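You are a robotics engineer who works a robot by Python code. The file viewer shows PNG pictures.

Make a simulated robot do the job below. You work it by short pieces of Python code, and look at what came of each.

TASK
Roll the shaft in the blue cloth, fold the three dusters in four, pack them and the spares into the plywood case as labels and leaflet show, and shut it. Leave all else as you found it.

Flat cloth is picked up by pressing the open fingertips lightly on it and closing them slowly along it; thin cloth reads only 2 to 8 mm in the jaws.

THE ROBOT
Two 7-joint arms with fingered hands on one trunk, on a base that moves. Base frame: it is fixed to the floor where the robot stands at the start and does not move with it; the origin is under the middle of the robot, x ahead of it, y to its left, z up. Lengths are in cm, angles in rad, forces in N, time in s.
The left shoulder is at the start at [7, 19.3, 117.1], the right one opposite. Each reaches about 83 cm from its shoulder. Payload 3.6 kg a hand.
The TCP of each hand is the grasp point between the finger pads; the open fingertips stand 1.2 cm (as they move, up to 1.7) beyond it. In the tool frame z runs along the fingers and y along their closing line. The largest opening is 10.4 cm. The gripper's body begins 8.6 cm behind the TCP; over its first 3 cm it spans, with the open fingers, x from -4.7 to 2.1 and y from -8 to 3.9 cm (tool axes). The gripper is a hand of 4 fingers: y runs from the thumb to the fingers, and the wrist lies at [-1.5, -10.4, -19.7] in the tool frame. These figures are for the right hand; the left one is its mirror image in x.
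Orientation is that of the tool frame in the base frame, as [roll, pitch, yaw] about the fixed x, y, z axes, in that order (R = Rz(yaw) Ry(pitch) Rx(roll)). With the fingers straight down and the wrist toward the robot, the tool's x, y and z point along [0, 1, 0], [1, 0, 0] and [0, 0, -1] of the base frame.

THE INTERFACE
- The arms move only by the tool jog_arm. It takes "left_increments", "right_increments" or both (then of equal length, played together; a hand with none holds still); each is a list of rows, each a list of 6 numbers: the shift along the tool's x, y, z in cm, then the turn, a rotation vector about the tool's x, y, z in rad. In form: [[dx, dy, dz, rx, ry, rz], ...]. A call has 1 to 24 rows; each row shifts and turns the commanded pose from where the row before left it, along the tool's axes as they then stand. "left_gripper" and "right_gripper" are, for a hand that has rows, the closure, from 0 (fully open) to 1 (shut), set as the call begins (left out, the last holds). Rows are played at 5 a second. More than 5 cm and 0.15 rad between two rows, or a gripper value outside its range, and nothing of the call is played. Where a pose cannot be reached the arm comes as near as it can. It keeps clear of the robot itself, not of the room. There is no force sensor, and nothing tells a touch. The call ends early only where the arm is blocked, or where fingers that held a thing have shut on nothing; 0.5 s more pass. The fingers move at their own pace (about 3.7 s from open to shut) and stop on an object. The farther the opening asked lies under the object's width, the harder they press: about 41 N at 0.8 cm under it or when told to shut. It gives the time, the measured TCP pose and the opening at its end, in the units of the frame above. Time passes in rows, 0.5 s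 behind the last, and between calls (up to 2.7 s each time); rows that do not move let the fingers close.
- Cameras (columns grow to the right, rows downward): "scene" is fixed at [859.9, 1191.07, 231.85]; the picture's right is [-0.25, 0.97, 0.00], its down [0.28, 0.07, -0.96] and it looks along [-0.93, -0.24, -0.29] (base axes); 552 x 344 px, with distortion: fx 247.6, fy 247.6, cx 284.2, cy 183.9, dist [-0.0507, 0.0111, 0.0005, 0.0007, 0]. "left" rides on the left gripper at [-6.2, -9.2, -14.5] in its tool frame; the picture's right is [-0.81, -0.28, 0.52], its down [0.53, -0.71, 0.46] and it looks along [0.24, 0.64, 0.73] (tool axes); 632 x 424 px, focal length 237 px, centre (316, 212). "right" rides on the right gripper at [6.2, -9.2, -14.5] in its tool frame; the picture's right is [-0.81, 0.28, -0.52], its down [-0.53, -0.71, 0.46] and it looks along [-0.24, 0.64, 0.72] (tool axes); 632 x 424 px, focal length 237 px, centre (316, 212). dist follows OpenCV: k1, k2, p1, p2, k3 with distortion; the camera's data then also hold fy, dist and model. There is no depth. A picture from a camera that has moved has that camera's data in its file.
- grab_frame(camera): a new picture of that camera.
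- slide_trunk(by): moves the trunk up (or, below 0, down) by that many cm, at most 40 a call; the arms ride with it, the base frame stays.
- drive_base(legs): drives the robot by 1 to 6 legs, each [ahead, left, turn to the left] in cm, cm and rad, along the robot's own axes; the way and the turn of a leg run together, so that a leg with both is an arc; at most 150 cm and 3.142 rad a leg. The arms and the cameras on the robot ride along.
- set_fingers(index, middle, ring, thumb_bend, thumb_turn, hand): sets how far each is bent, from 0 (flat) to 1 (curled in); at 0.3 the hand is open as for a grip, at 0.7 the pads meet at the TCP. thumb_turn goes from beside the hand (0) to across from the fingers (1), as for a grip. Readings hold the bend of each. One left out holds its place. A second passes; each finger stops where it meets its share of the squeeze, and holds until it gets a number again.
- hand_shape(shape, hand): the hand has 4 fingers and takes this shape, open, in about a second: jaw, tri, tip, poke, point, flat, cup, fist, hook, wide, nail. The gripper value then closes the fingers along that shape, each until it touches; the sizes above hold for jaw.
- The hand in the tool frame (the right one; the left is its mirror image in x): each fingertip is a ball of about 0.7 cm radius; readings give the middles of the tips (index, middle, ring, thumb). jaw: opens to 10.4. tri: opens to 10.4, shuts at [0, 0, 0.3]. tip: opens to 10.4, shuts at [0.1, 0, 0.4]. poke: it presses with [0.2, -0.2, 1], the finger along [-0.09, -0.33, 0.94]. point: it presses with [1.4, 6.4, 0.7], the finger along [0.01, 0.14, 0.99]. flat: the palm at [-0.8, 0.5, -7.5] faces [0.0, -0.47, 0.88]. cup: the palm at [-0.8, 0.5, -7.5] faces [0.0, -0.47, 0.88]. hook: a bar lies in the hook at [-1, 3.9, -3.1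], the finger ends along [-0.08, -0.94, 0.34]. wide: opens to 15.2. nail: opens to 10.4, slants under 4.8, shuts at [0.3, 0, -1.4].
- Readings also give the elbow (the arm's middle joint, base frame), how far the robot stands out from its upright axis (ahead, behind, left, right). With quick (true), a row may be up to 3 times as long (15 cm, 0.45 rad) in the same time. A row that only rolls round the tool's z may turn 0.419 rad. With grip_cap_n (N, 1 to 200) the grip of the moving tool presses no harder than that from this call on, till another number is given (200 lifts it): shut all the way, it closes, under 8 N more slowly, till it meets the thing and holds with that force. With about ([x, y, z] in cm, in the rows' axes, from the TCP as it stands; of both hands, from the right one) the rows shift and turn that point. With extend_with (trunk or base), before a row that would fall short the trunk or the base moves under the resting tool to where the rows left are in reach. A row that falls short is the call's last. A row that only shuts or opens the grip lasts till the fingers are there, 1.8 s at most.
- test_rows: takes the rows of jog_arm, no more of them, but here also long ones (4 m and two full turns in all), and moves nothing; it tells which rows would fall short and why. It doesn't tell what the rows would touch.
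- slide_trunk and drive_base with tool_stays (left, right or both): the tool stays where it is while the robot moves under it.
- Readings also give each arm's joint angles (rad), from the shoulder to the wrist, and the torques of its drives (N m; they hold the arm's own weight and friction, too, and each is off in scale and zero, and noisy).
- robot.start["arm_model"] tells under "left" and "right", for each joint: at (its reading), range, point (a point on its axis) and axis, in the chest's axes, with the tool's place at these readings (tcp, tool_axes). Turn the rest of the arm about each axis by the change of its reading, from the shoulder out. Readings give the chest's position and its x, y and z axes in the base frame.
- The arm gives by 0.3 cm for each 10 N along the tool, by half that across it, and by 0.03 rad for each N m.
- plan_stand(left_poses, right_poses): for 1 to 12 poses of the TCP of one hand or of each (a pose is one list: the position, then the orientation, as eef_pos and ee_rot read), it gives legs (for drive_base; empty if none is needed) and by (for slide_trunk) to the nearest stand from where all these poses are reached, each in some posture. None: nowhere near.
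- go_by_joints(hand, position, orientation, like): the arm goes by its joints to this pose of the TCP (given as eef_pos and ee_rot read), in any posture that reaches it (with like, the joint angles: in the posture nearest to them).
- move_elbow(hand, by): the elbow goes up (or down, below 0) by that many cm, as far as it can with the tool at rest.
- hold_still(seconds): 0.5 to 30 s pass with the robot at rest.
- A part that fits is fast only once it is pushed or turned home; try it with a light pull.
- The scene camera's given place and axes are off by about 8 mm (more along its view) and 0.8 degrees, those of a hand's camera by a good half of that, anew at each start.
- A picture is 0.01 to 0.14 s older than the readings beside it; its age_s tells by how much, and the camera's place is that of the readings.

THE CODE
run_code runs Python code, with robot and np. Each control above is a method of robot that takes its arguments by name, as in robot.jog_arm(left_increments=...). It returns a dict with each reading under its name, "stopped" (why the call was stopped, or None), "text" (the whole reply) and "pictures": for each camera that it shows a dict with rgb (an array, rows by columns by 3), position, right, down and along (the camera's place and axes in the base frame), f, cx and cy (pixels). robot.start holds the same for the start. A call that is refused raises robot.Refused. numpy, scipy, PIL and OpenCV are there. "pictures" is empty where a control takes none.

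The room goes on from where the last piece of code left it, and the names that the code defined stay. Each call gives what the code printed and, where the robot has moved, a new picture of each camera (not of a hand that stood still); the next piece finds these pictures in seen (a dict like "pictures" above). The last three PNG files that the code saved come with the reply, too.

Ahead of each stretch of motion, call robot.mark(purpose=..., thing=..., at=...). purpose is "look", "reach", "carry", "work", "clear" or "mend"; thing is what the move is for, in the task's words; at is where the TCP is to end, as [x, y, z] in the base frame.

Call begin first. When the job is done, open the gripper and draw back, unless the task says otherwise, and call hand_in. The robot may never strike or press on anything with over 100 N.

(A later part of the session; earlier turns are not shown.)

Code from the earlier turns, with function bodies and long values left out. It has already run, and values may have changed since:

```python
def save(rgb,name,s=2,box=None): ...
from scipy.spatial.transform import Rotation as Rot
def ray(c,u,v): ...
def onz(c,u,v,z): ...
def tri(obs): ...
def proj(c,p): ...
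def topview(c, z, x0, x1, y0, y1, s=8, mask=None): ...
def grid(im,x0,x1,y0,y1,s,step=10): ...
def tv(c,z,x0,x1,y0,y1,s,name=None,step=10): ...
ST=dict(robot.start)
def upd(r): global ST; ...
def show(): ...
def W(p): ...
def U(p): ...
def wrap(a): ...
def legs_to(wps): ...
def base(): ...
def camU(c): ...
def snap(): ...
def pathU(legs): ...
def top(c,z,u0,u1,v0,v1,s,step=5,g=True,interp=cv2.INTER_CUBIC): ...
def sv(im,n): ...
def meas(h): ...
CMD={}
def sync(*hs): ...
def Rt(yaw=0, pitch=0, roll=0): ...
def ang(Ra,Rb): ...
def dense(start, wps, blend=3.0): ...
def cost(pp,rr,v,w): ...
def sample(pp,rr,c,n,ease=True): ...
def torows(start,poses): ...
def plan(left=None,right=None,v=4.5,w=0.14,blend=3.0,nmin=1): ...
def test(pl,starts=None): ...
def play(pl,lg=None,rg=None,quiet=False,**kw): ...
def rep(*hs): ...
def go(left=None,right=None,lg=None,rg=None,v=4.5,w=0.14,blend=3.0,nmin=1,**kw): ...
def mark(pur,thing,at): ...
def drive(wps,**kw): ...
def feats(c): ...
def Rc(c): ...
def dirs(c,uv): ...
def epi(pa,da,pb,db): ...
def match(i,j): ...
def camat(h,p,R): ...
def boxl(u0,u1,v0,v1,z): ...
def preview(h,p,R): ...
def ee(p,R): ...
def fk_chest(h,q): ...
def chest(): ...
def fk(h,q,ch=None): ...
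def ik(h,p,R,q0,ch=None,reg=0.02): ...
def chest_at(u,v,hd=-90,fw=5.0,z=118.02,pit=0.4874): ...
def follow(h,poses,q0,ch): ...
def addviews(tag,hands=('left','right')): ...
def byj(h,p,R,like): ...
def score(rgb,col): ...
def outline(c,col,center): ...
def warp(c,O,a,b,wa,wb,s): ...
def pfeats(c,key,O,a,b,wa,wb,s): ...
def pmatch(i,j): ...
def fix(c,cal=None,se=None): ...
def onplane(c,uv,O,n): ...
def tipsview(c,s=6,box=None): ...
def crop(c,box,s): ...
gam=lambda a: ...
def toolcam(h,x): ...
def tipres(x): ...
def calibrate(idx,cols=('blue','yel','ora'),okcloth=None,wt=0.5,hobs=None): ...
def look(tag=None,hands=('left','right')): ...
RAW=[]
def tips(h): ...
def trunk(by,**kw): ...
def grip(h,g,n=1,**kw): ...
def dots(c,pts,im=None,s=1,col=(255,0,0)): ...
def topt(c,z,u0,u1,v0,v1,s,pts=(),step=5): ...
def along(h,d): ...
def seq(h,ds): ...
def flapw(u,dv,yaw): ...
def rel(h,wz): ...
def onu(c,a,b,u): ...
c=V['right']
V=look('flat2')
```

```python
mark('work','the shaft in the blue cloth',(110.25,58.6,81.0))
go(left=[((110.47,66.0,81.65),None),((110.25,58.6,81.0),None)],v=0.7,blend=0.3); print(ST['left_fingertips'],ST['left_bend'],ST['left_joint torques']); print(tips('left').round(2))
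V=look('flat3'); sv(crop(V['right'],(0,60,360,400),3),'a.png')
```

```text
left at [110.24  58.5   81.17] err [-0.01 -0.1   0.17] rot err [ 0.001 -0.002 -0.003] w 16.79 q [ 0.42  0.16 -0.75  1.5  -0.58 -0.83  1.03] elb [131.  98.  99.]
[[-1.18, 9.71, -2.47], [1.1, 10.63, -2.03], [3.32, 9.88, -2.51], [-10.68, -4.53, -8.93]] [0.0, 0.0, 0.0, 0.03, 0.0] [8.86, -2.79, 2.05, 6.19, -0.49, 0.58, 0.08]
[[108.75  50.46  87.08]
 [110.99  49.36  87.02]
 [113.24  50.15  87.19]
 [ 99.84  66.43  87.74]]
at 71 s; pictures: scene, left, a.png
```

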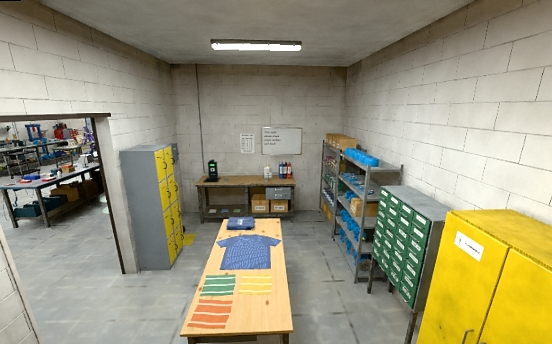

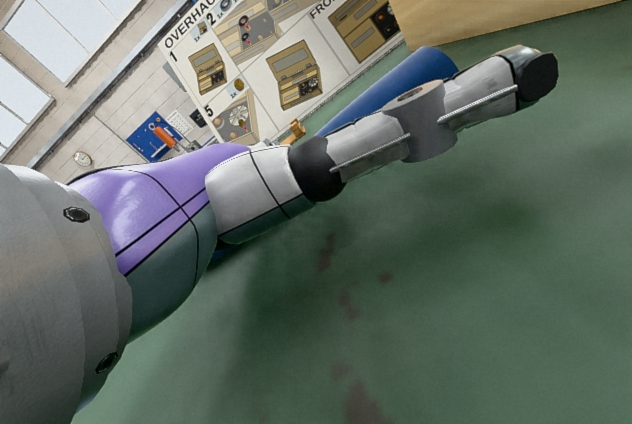

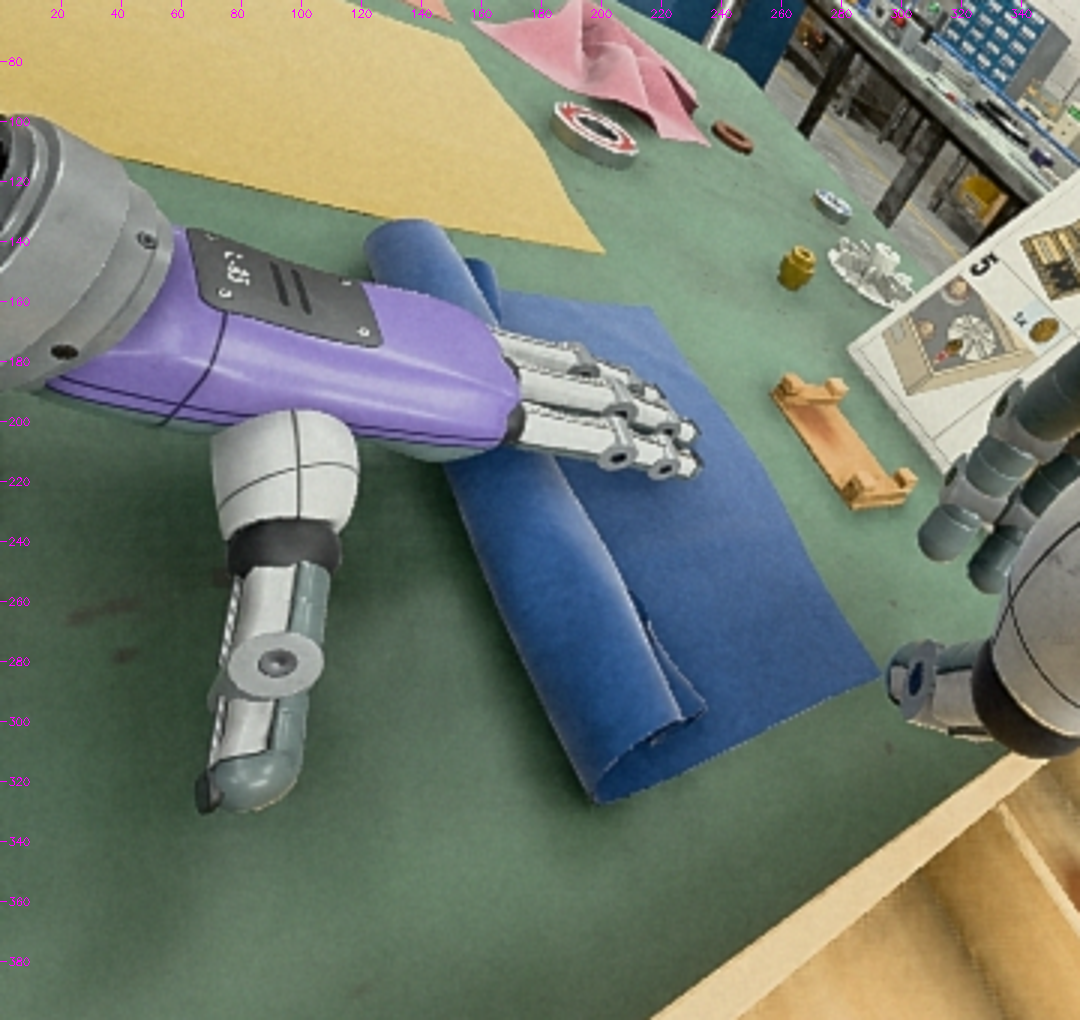

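```python
PALM=np.array([0.8,0.5,-7.5])
def palmpose(u,v,z,pit,rl=2.5,yaw=-2):
    R=Rot.from_euler('y',rl,degrees=True).as_matrix()@Rt(yaw,pit); return (np.array([u,v,z])-R@PALM,R)
p,R=meas('left'); print(p+R@PALM)
w1=palmpose(111.1,60.8,87.35,26.5); ft=np.array(ST['left_fingertips']); print(w1[0],(w1[0]+ft@w1[1].T).round(2),w1[0]+w1[1]@[-6.2,-9.2,-14.5])
print(test(plan(left=[w1,palmpose(110.8,52,87.35,26.5)])))
mark('work','the shaft in the blue cloth',w1[0])
go(left=[w1],v=0.5,w=0.03); print(ST['left_fingertips'],ST['left_joint torques']); print(tips('left').round(2))
V=look('flat4'); sv(crop(V['right'],(0,60,360,400),3),'a.png')
```

```text
[111.11354308  60.8010472   88.31599803]
[109.89766528  57.93066918  80.46078148] [[108.74  50.39  87.06]
 [110.98  49.29  86.98]
 [113.23  50.1   86.98]
 [ 99.78  66.34  86.88]] [104.60695835  72.84135365  89.57175887]
every row is in reach
left fingertips at the last pose, as now bent (base frame): [[88.9, 74.6, 87.2], [91.4, 74.3, 87.1], [93.3, 75.8, 87.1], [75.3, 86.7, 87.1]]
left at [109.85  57.87  80.59] err [-0.05 -0.06  0.13] rot err [ 0.004  0.    -0.004] w 16.79 q [ 0.39  0.14 -0.72  1.44 -0.72 -0.7   1.17] elb [130.  98.  99.]
[[-1.18, 9.71, -2.47], [1.1, 10.63, -2.03], [3.32, 9.88, -2.51], [-10.68, -4.53, -8.93]] [8.43, -3.12, 1.83, 6.09, -0.6, 0.5, 0.14]
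[[108.66  50.3   87.16]
 [110.9   49.2   87.07]
 [113.15  50.    87.07]
 [ 99.76  66.29  87.05]]
at 72 s; pictures: scene, left, a.png
```

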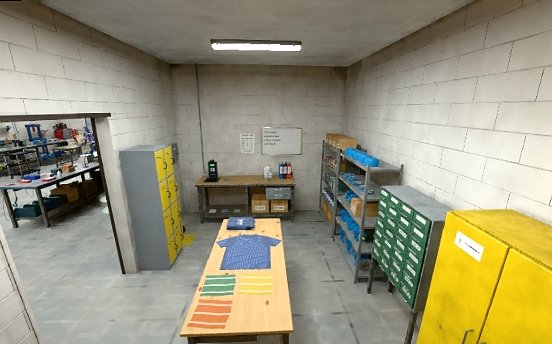

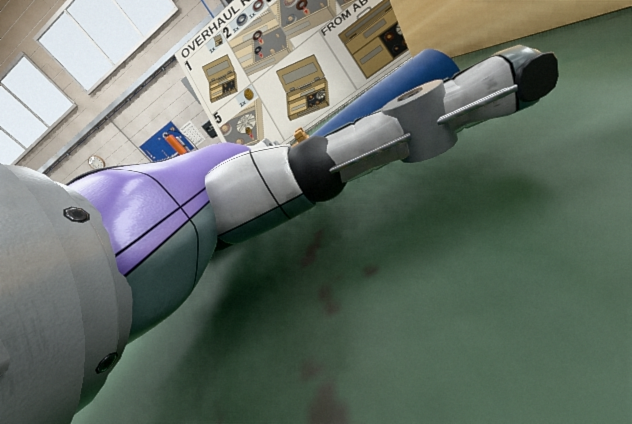

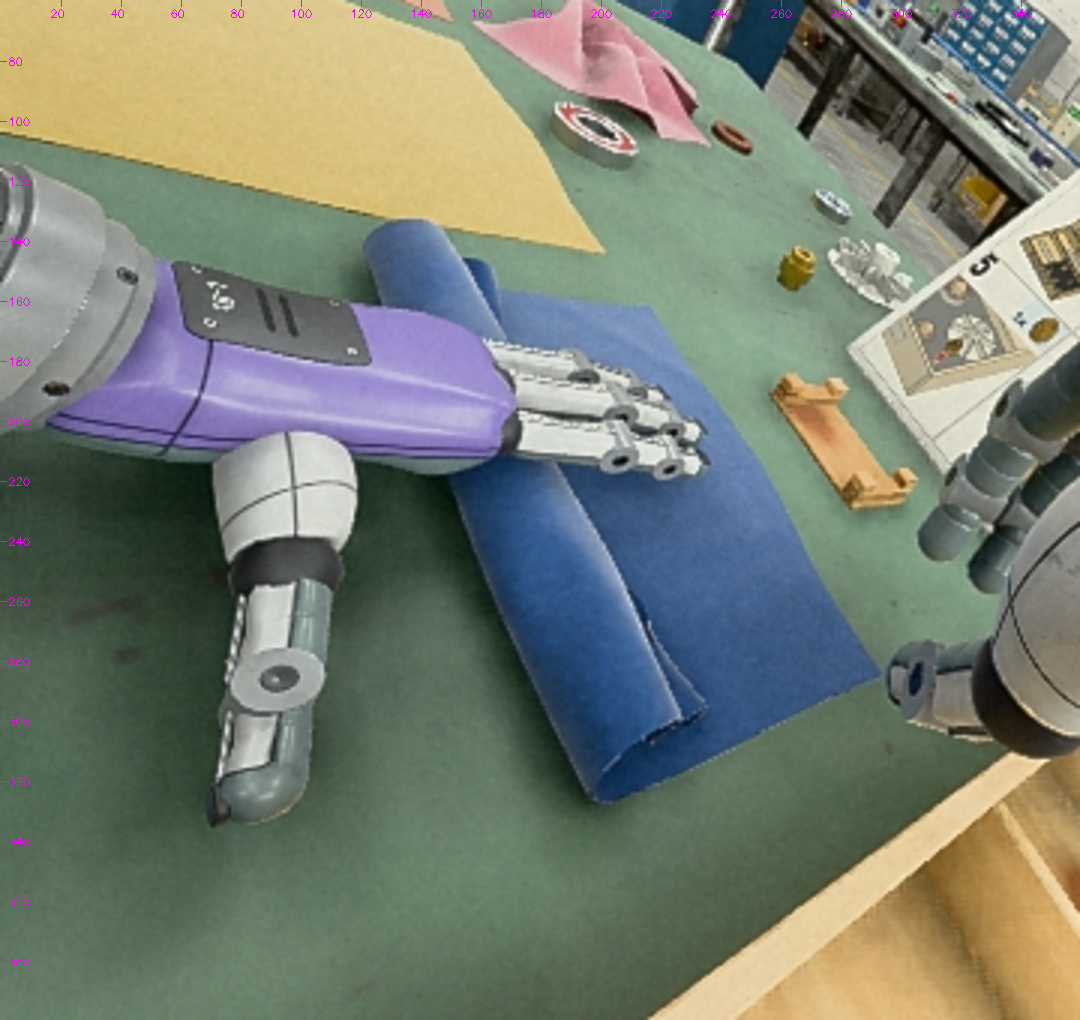

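```python
w2=palmpose(110.95,55.8,87.1,26.5)
mark('work','the shaft in the blue cloth',w2[0])
go(left=[palmpose(111.05,59.5,87.1,26.5),w2],v=0.6,blend=0.5); print(ST['left_fingertips'],ST['left_joint torques']); print(tips('left').round(2))
V=look('flat5'); sv(crop(V['right'],(0,60,360,400),3),'a.png')
```

```text
left at [109.62  52.92  80.59] err [-0.12 -0.01  0.38] rot err [-0.008 -0.003 -0.004] w 16.79 q [ 0.52  0.07 -0.69  1.23 -0.72 -0.62  1.18] elb [128.  94. 100.]
[[-1.18, 9.71, -2.47], [1.1, 10.63, -2.03], [3.32, 9.88, -2.51], [-10.68, -4.53, -8.93]] [9.44, -2.93, 1.85, 4.53, -0.08, 0.26, 0.14]
[[108.41  45.44  87.24]
 [110.65  44.33  87.18]
 [112.9   45.13  87.18]
 [ 99.52  61.42  86.91]]
at 74 s; pictures: scene, left, a.png
```

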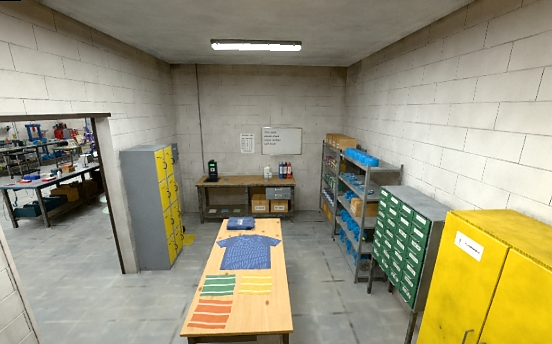

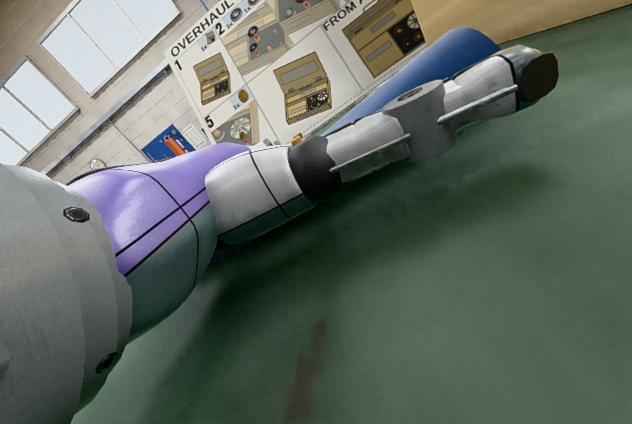

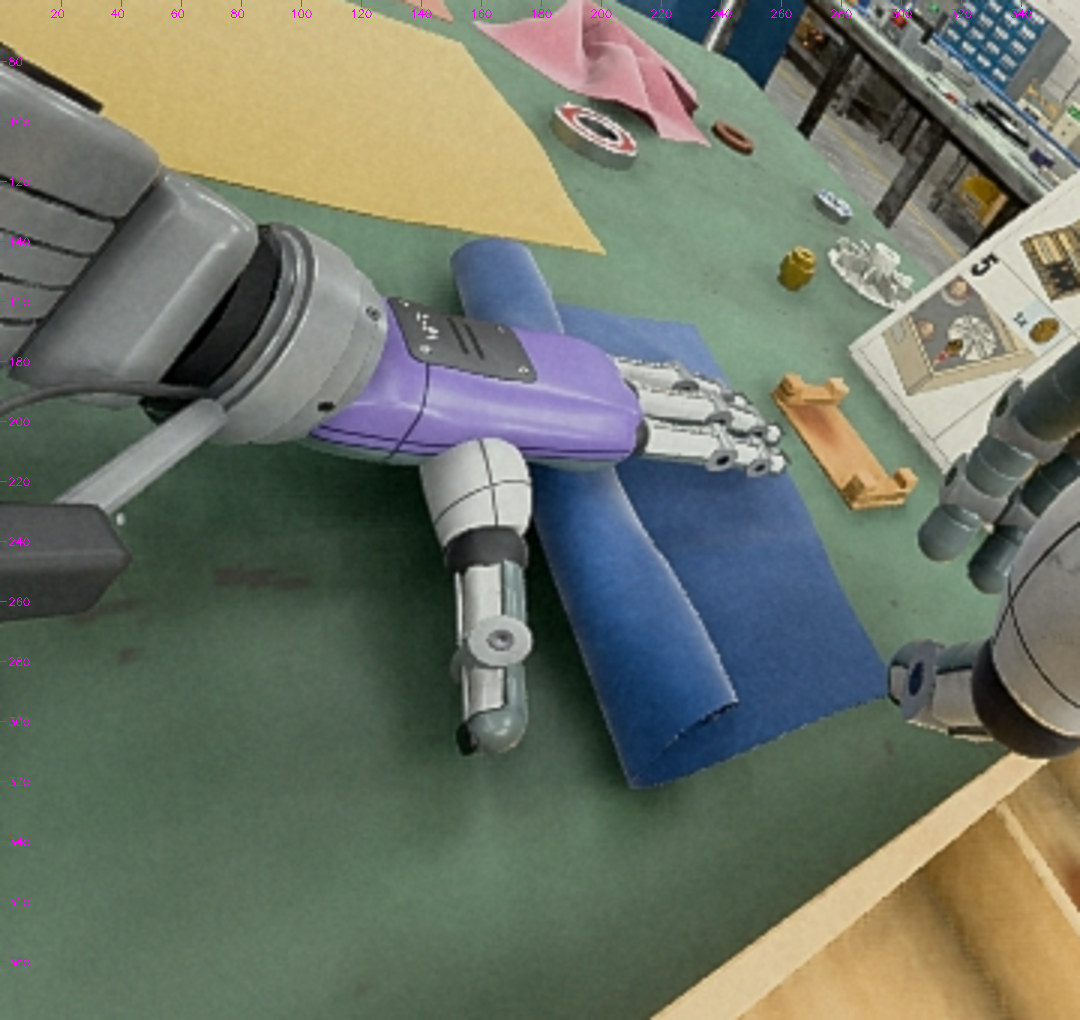

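```python
ims=[topt([fix(c) for c in RAW if c['tag']==t and c['hand']=='right'][0],85.1,92,128,35,66,18) for t in ('flat2','flat5')]
sv(np.hstack(ims),'a.png'); sv(crop(V['right'],(170,200,310,340),7),'b.png')
```

```text
at 74 s; pictures: a.png, b.png
```

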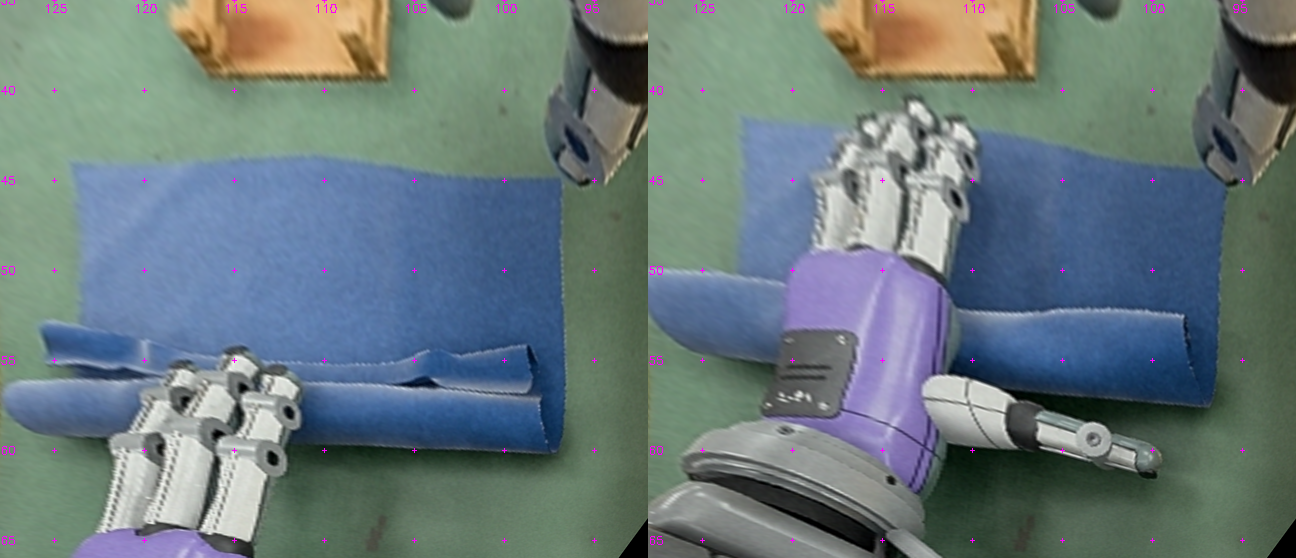

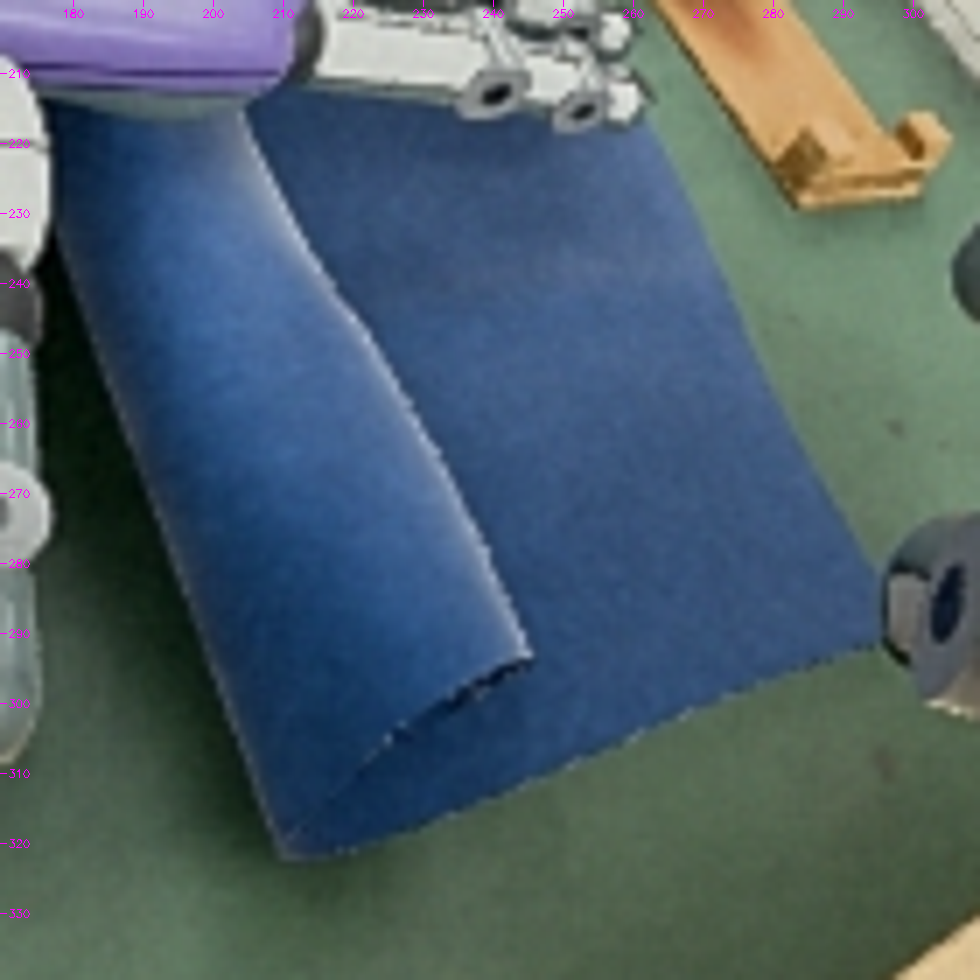

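```python
w2=palmpose(111.3,51.8,86.9,27)
mark('work','the shaft in the blue cloth',w2[0])
go(left=[palmpose(111.0,55.6,86.8,26.5),w2],v=0.4,blend=0.2); print(ST['left_fingertips'],ST['left_joint torques']); print(tips('left').round(2))
V=look('flat6'); sv(crop(V['right'],(100,110,340,350),4.5),'b.png')
ims=[topt([fix(c) for c in RAW if c['tag']==t and c['hand']=='right'][0],85.1,92,128,35,66,18) for t in ('flat5','flat6')]
sv(np.hstack(ims),'a.png')
```

```text
left at [109.91  48.77  80.41] err [-0.19 -0.1   0.37] rot err [ 0.001 -0.004 -0.005] w 16.79 q [ 0.64  0.01 -0.66  1.01 -0.74 -0.52  1.22] elb [126.  91. 102.]
[[-1.18, 9.71, -2.47], [1.1, 10.63, -2.03], [3.32, 9.88, -2.51], [-10.68, -4.53, -8.93]] [10.57, -2.87, 1.69, 4.09, 0.04, 0.19, 0.15]
[[108.7   41.29  87.06]
 [110.93  40.18  87.  ]
 [113.19  40.98  87.  ]
 [ 99.8   57.27  86.73]]
at 77 s; pictures: scene, left, b.png, a.png
```

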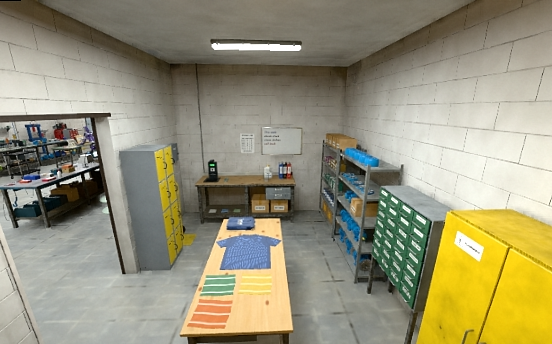

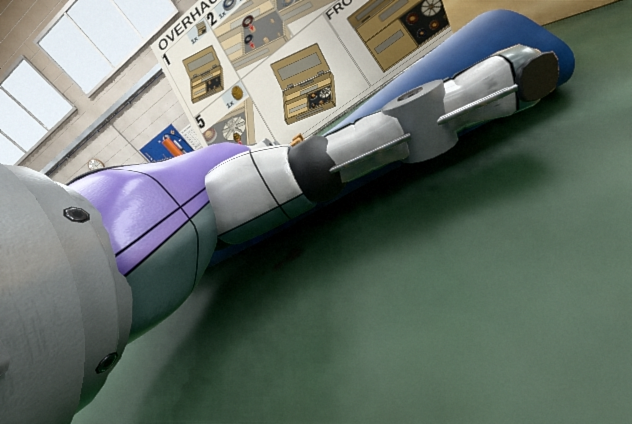

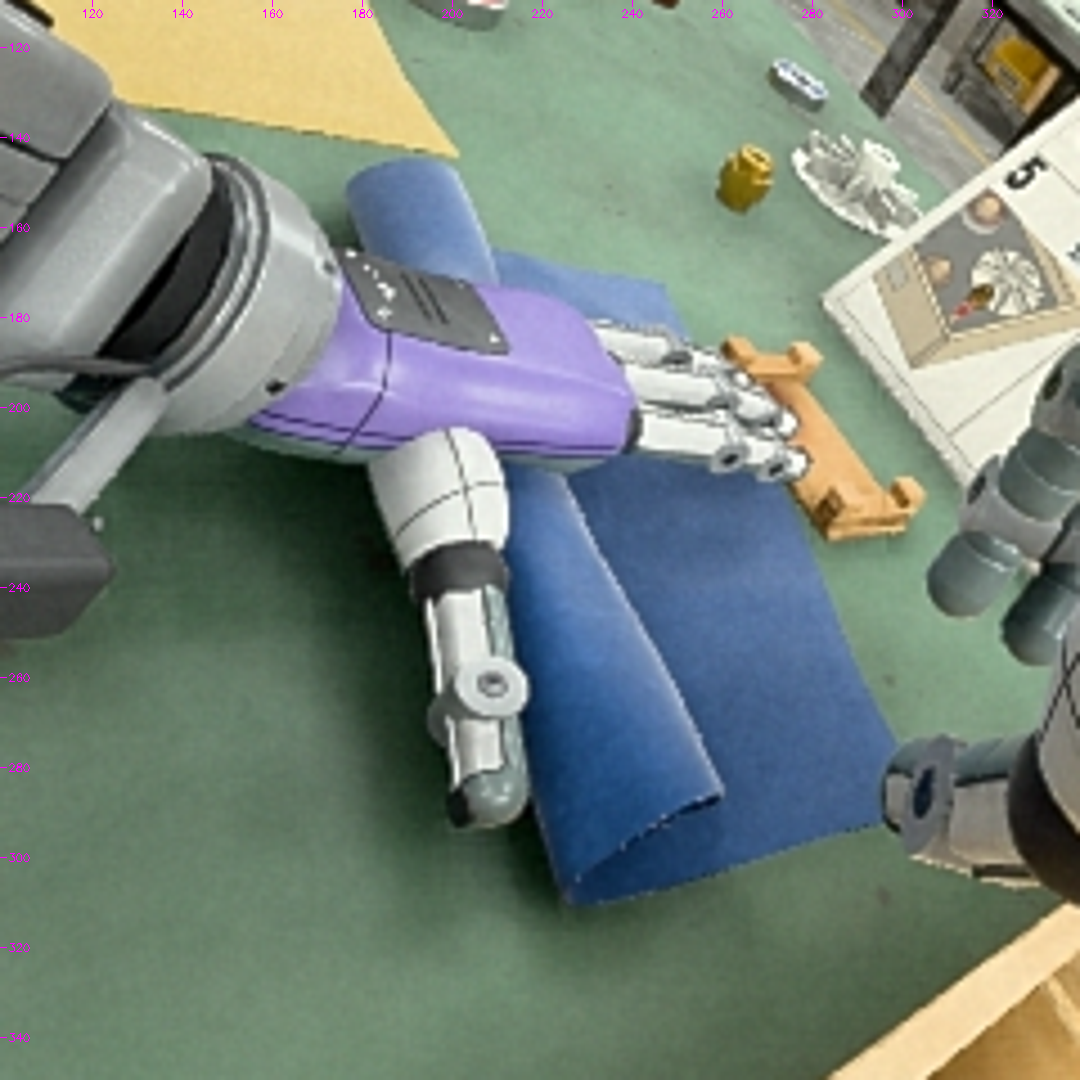

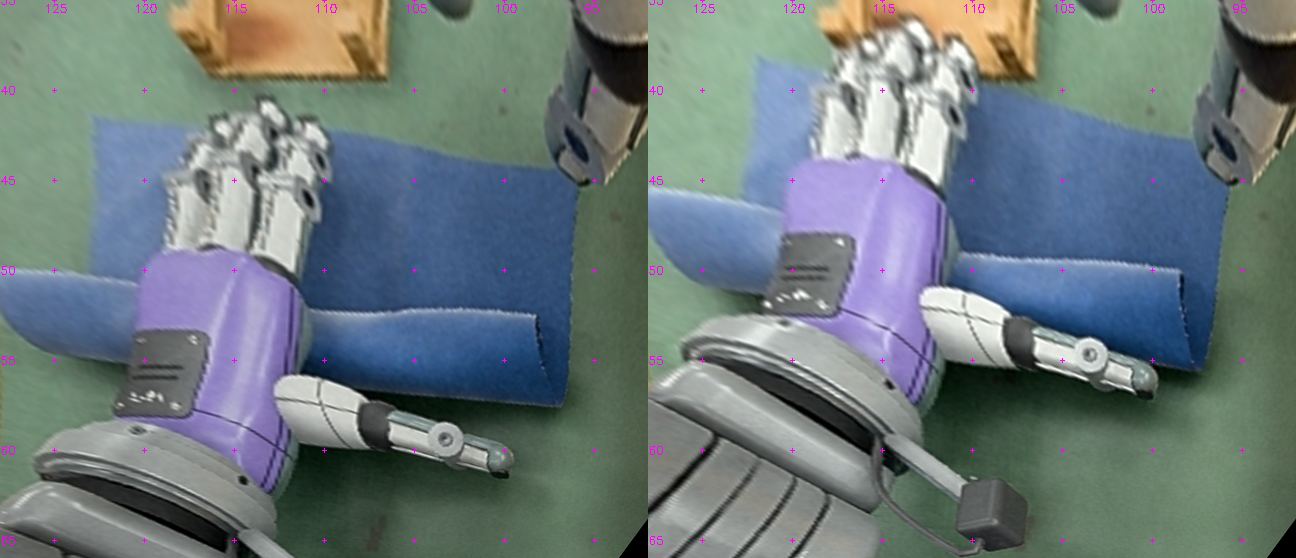

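```python
mark('clear','the shaft in the blue cloth',(119,56,96))
p,R=CMD['left']
go(left=[(p+[0,0.5,4],None),((115,54,91),Rt(-8,16)),((120,55,96),Rt(-14,5))],v=3,blend=3)
r=upd(robot.hand_shape(shape='jaw',hand='left')); print(ST['left_fingertips'])
V=look('flat7'); sv(np.vstack([crop(V['right'],(100,110,340,350),4),crop(V['left'],(300,60,620,330),3)]),'b.png')
sv(np.hstack([topt(V[h],85.1,92,128,33,66,18) for h in ('left','right')]),'a.png')
```

```text
left at [119.9   54.96  96.16] err [-0.1  -0.04  0.16] rot err [-0.001  0.    -0.001] w 16.79 q [ 0.82  0.53 -0.69  1.79  0.45 -1.25  0.51] elb [142.  88. 108.]
[[-0.61, 5.85, 0.22], [1.18, 6.22, 0.4], [2.83, 6.15, -0.1], [-0.97, -6.22, 0.1]]
at 80 s; pictures: scene, left, b.png, a.png
```

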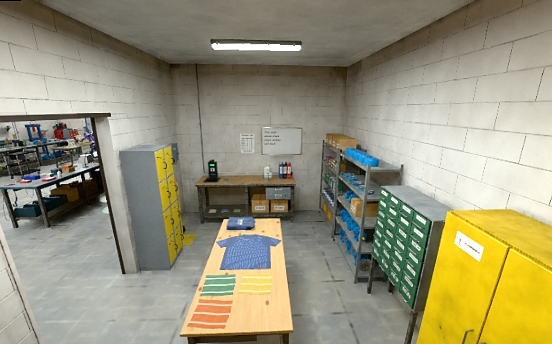

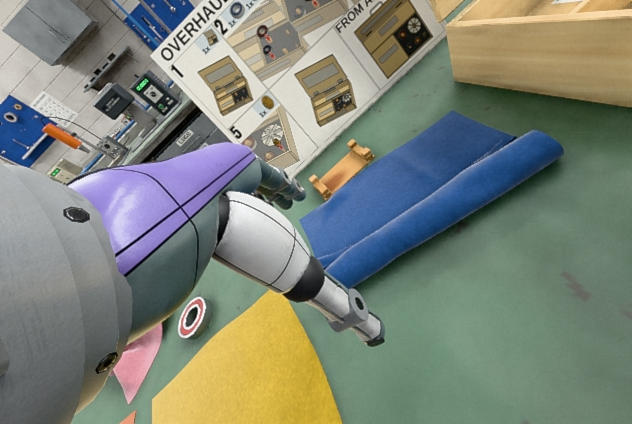

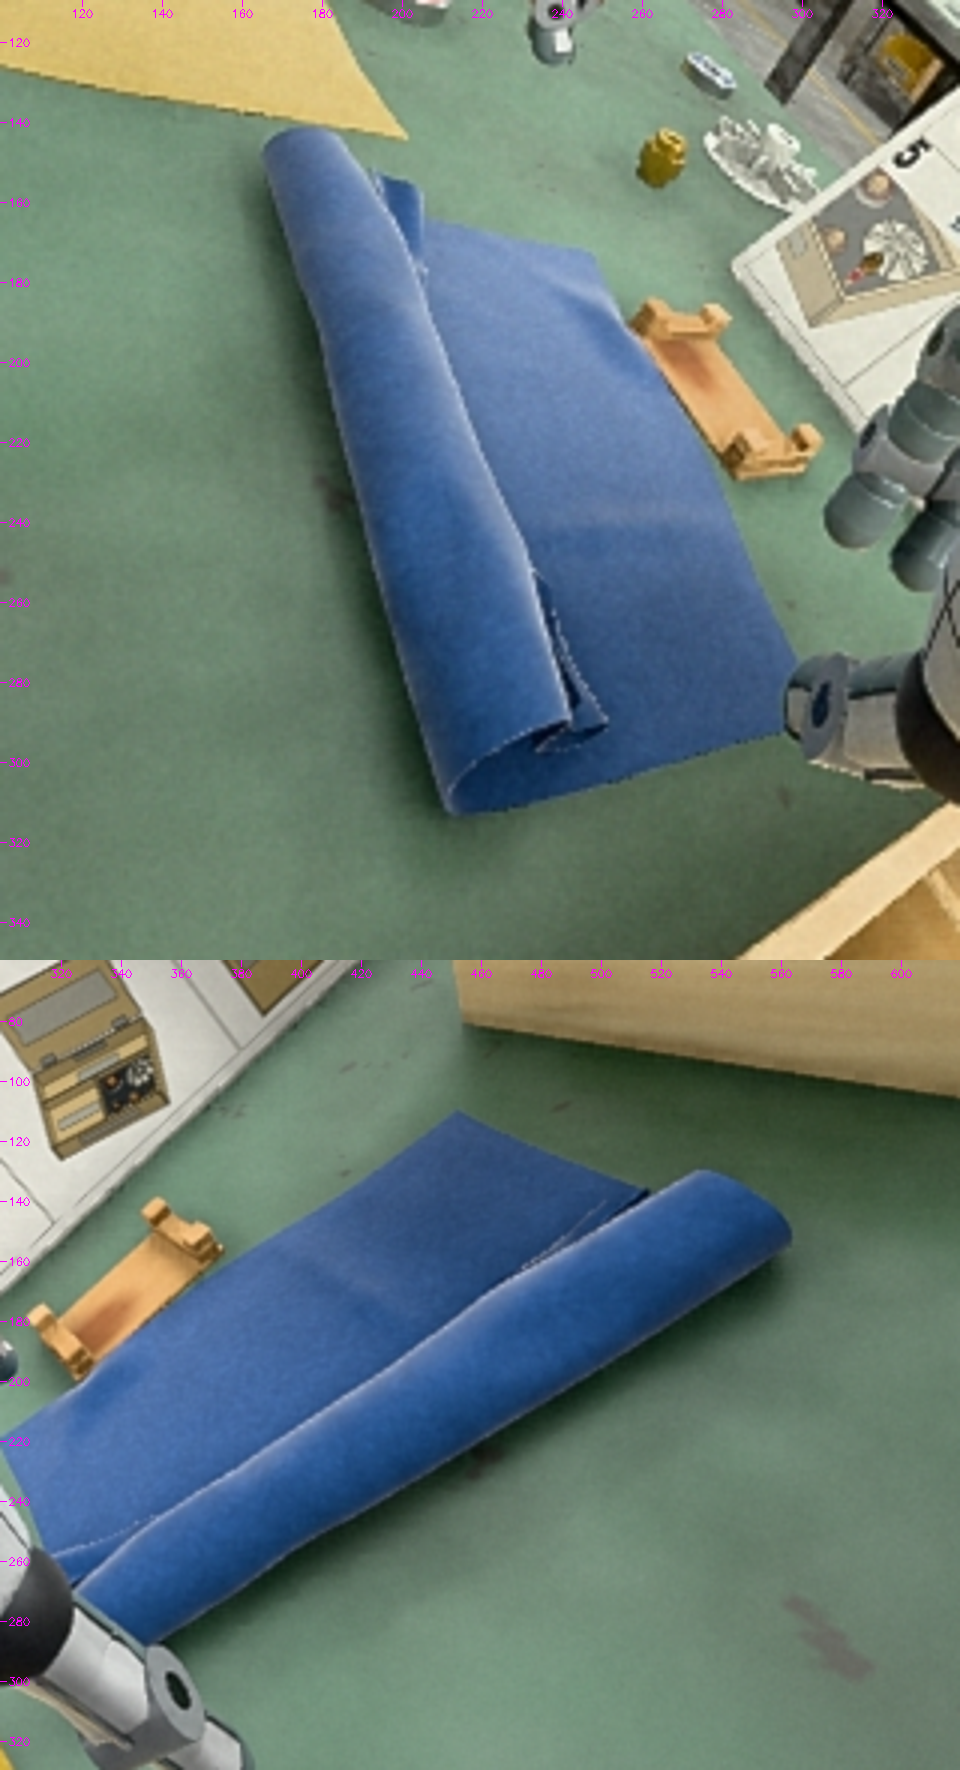

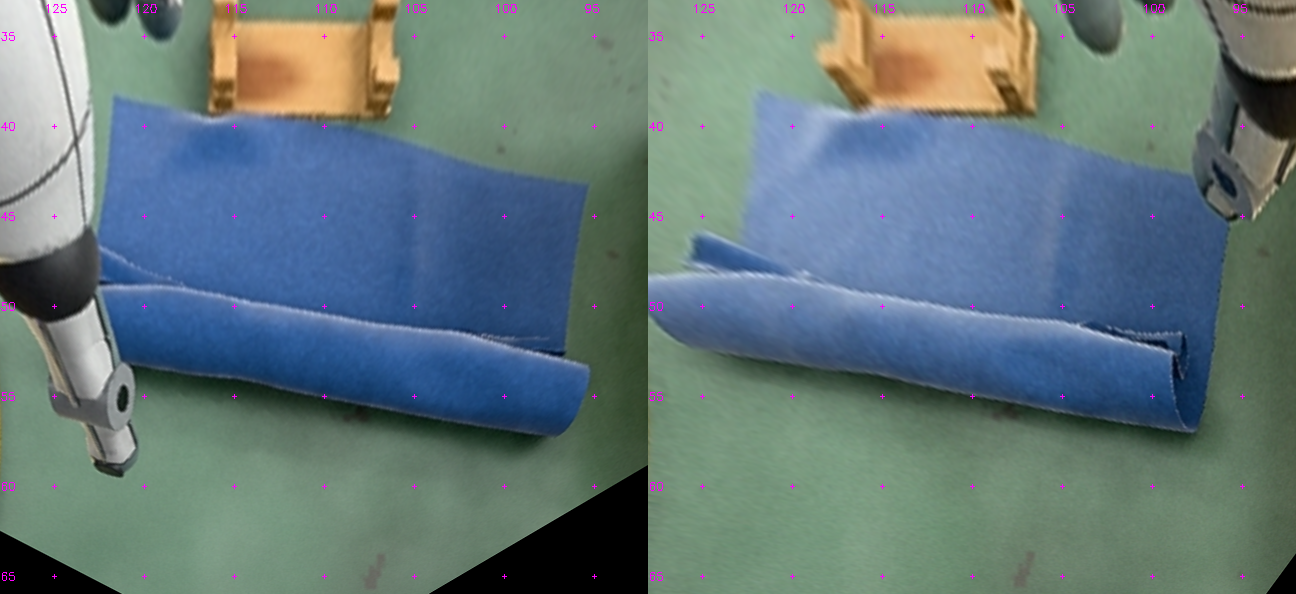

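```python
mark('mend','the shaft in the blue cloth',(109.3,53.1,86.55))
R=Rt(-9.5,0)
go(left=[((110.5,53,91.5),R),((109.2,52.9,90),R),((109.2,52.9,86.45),R)],lg=0.33,v=2.2,blend=2)
print(tips('left').round(2))
V=look('g0'); sv(crop(V['right'],(100,110,340,350),4),'b.png')
```

```text
left at [109.08  52.82  86.57] err [-0.12 -0.08  0.12] rot err [-0.003  0.005 -0.004] w 6.84 q [ 0.87  0.16 -0.83  1.31  0.2  -1.13  0.63] elb [131.  85. 106.]
[[107.78  48.86  86.13]
 [109.47  48.56  86.23]
 [111.08  48.13  86.53]
 [109.79  57.04  86.26]]
at 82 s; pictures: scene, left, b.png
```

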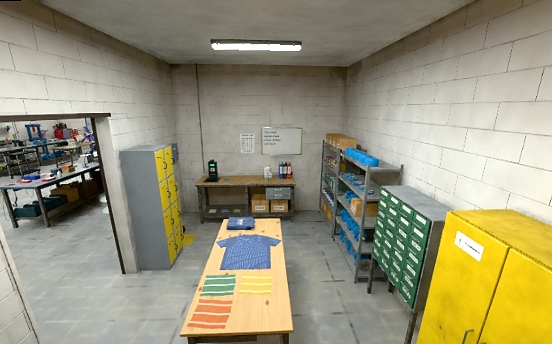

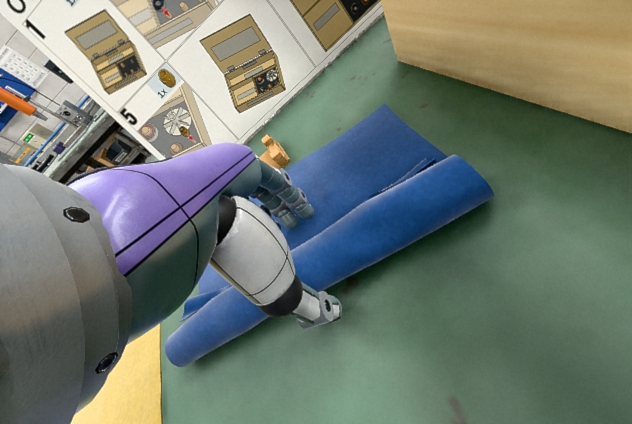

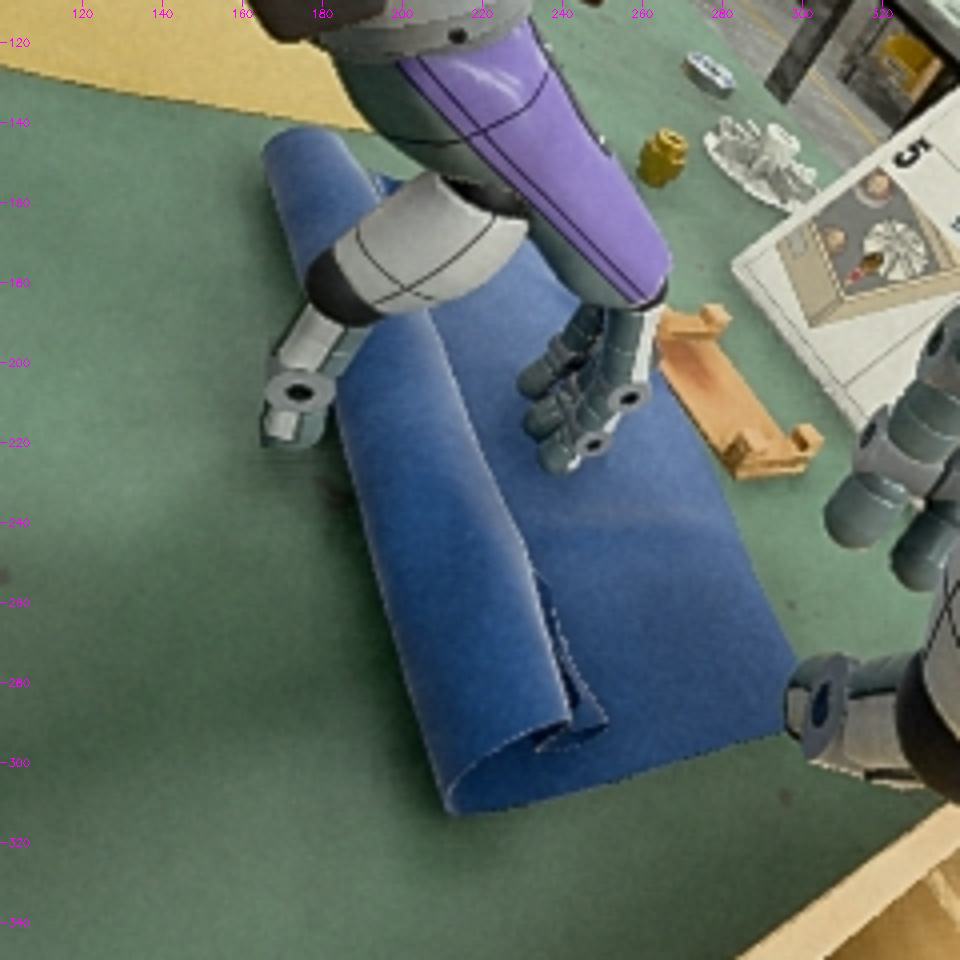

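```python
grip('left',1.0,grip_cap_n=30)
V=look('g1'); sv(crop(V['right'],(100,110,340,350),4),'b.png')
```

```text
left at [109.13  52.83  86.54] err [-0.07 -0.07  0.09] rot err [-0.005  0.005 -0.005] w 1.0 q [ 0.86  0.16 -0.83  1.31  0.2  -1.13  0.63] elb [131.  85. 106.]
[[-0.63, 1.06, 0.4], [0.71, 0.84, 0.6], [2.74, 0.43, 0.1], [-0.43, -2.82, 0.42]] [0.67, 0.67, 0.71, 0.56, 0.99]
at 86 s; pictures: scene, left, b.png
```

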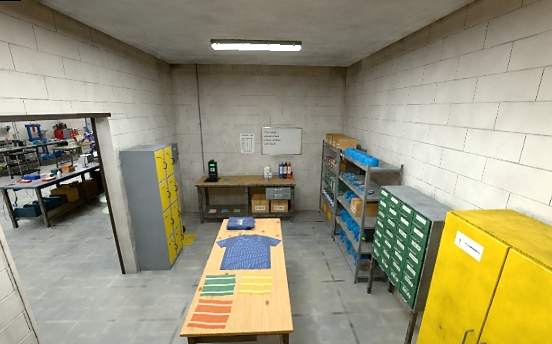

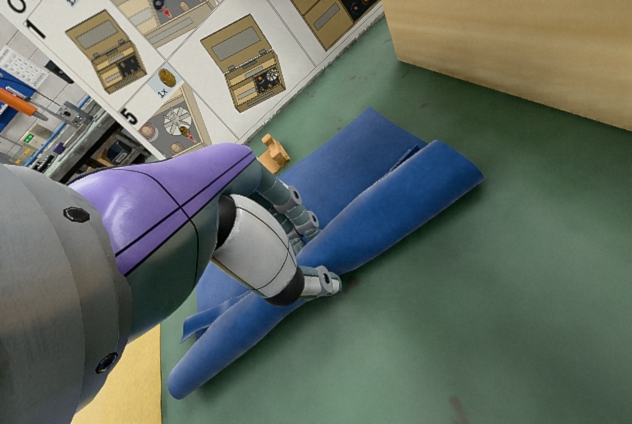

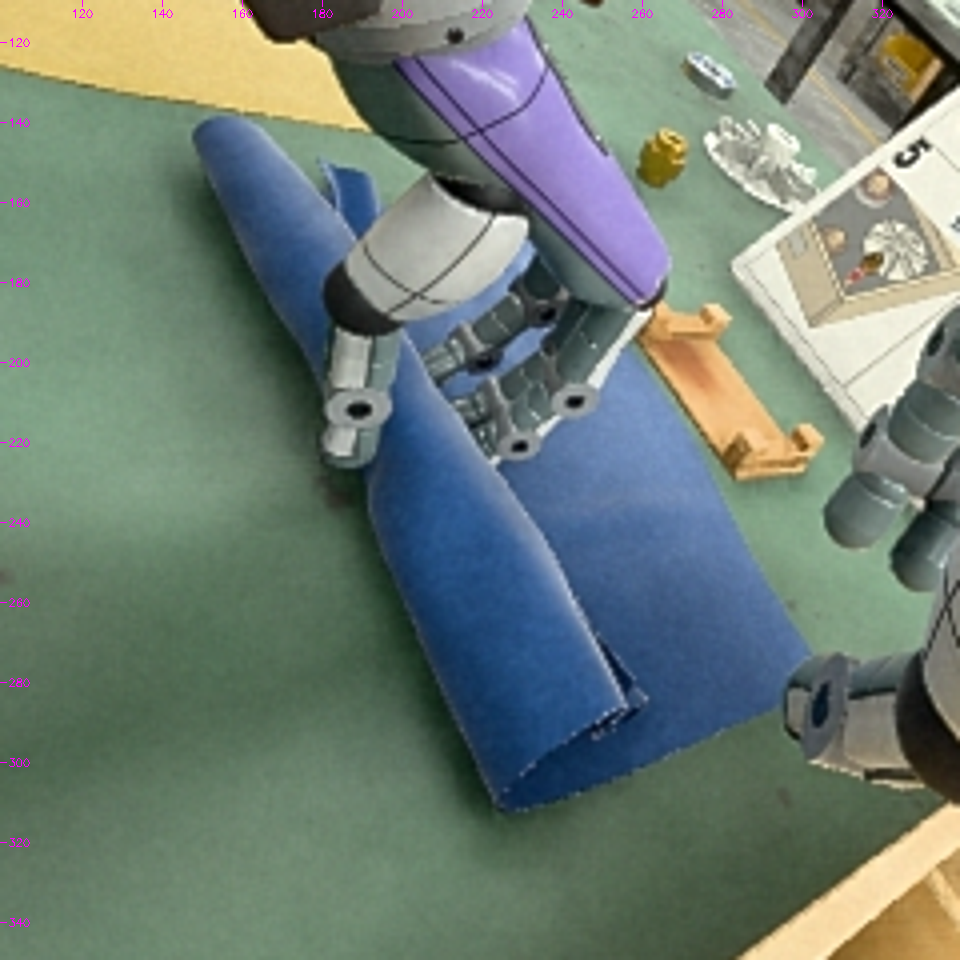

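```python
sv(np.hstack([topt(V[h],86.3,92,128,33,66,18,tips('left')) for h in ('left','right')]),'a.png')
```

```text
at 86 s; pictures: a.png
```

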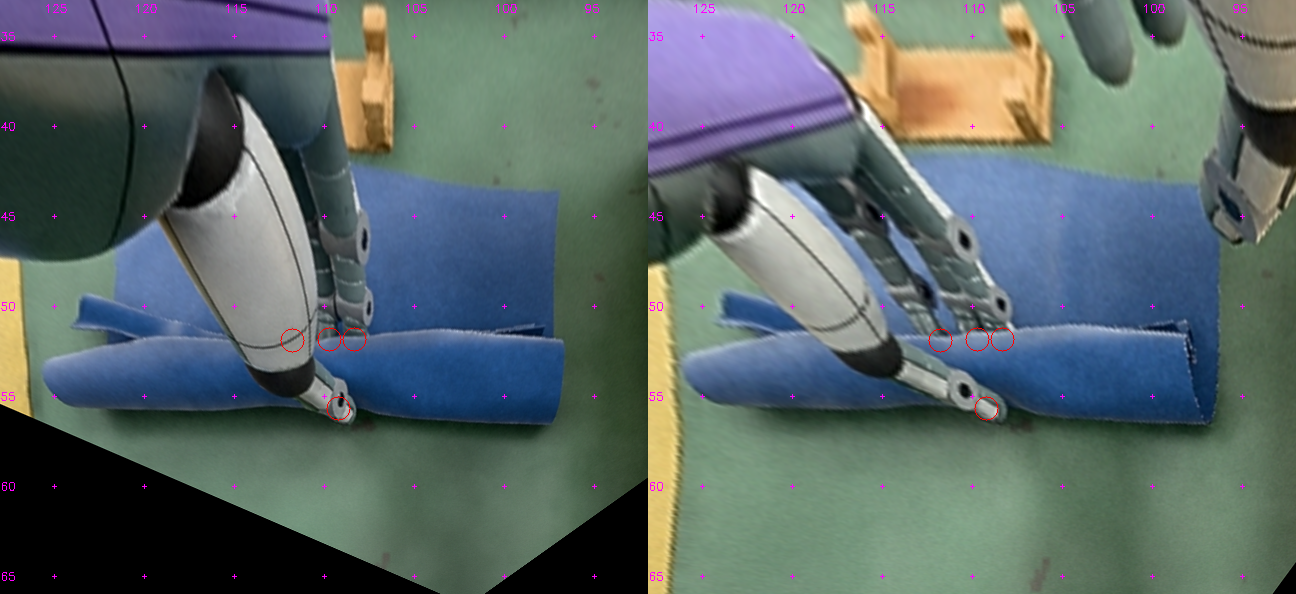

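```python
mark('mend','the shaft in the blue cloth',(110.2,64.7,86.45))
p,R=CMD['left']
go(left=[(p+[0,0.6,0.5],None),(p+[1,11,0.5],Rt(-9,0)),(p+[1,11.8,0],Rt(-9,0))],v=1.6,blend=0.6)
mark('clear','the shaft in the blue cloth',(118,58,93))
grip('left',0.52)
p,R=CMD['left']
pl=plan(left=[(p+[0,0,4.5],None),((119,57,93),Rt(-55,0))],right=[((100,57,94),Rt(62,0))],v=3.5,blend=3); t=test(pl); print(t)
if t.startswith('every'):
    play(pl)
    V=look('t0'); sv(np.hstack([topt(V[h],85.1,92,130,40,76,18) for h in ('left','right')]),'a.png')
```

```text
left at [110.11  64.51  86.8 ] err [-0.09 -0.19  0.35] rot err [-0.003  0.006 -0.006] w 0.0 q [ 0.6   0.33 -0.87  1.83  0.07 -1.34  0.78] elb [136.  93. 102.]
left at [110.13  64.59  86.56] err [-0.07 -0.11  0.11] rot err [ 0.002  0.005 -0.006] w 5.03 q [ 0.6   0.32 -0.88  1.82  0.07 -1.34  0.78] elb [136.  93. 102.]
[[-0.61, 3.2, 0.35], [1.11, 3.19, 0.37], [2.78, 3.28, 0.04], [0.04, -3.39, 0.3]] [0.5, 0.5, 0.51, 0.51, 1.0]
every row is in reach
left fingertips at the last pose, as now bent (base frame): [[91.6, 90.3, 92.7], [92.9, 89.3, 92.7], [94.2, 88.2, 93.1], [95.9, 95.2, 92.8]]
right fingertips at the last pose, as now bent (base frame): [[78.0, 86.6, 93.8], [77.6, 84.9, 93.8], [77.4, 83.2, 94.2], [74.1, 86.6, 93.9]]
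left at [118.93  56.82  93.11] err [-0.07 -0.18  0.11] rot err [ 0.001  0.002 -0.002] w 5.03 q [ 0.95  0.59 -0.81  1.54  1.12 -1.1  -0.37] elb [143.  86. 110.]
right at [100.01  56.83  94.21] err [ 0.01 -0.17  0.21] rot err [-0.     0.004 -0.004] w 2.29 q [ 1.07  0.59 -0.95  1.49  1.24 -1.08 -0.45] elb [ 74.  84. 113.]
at 92 s; pictures: scene, right, left, a.png
```

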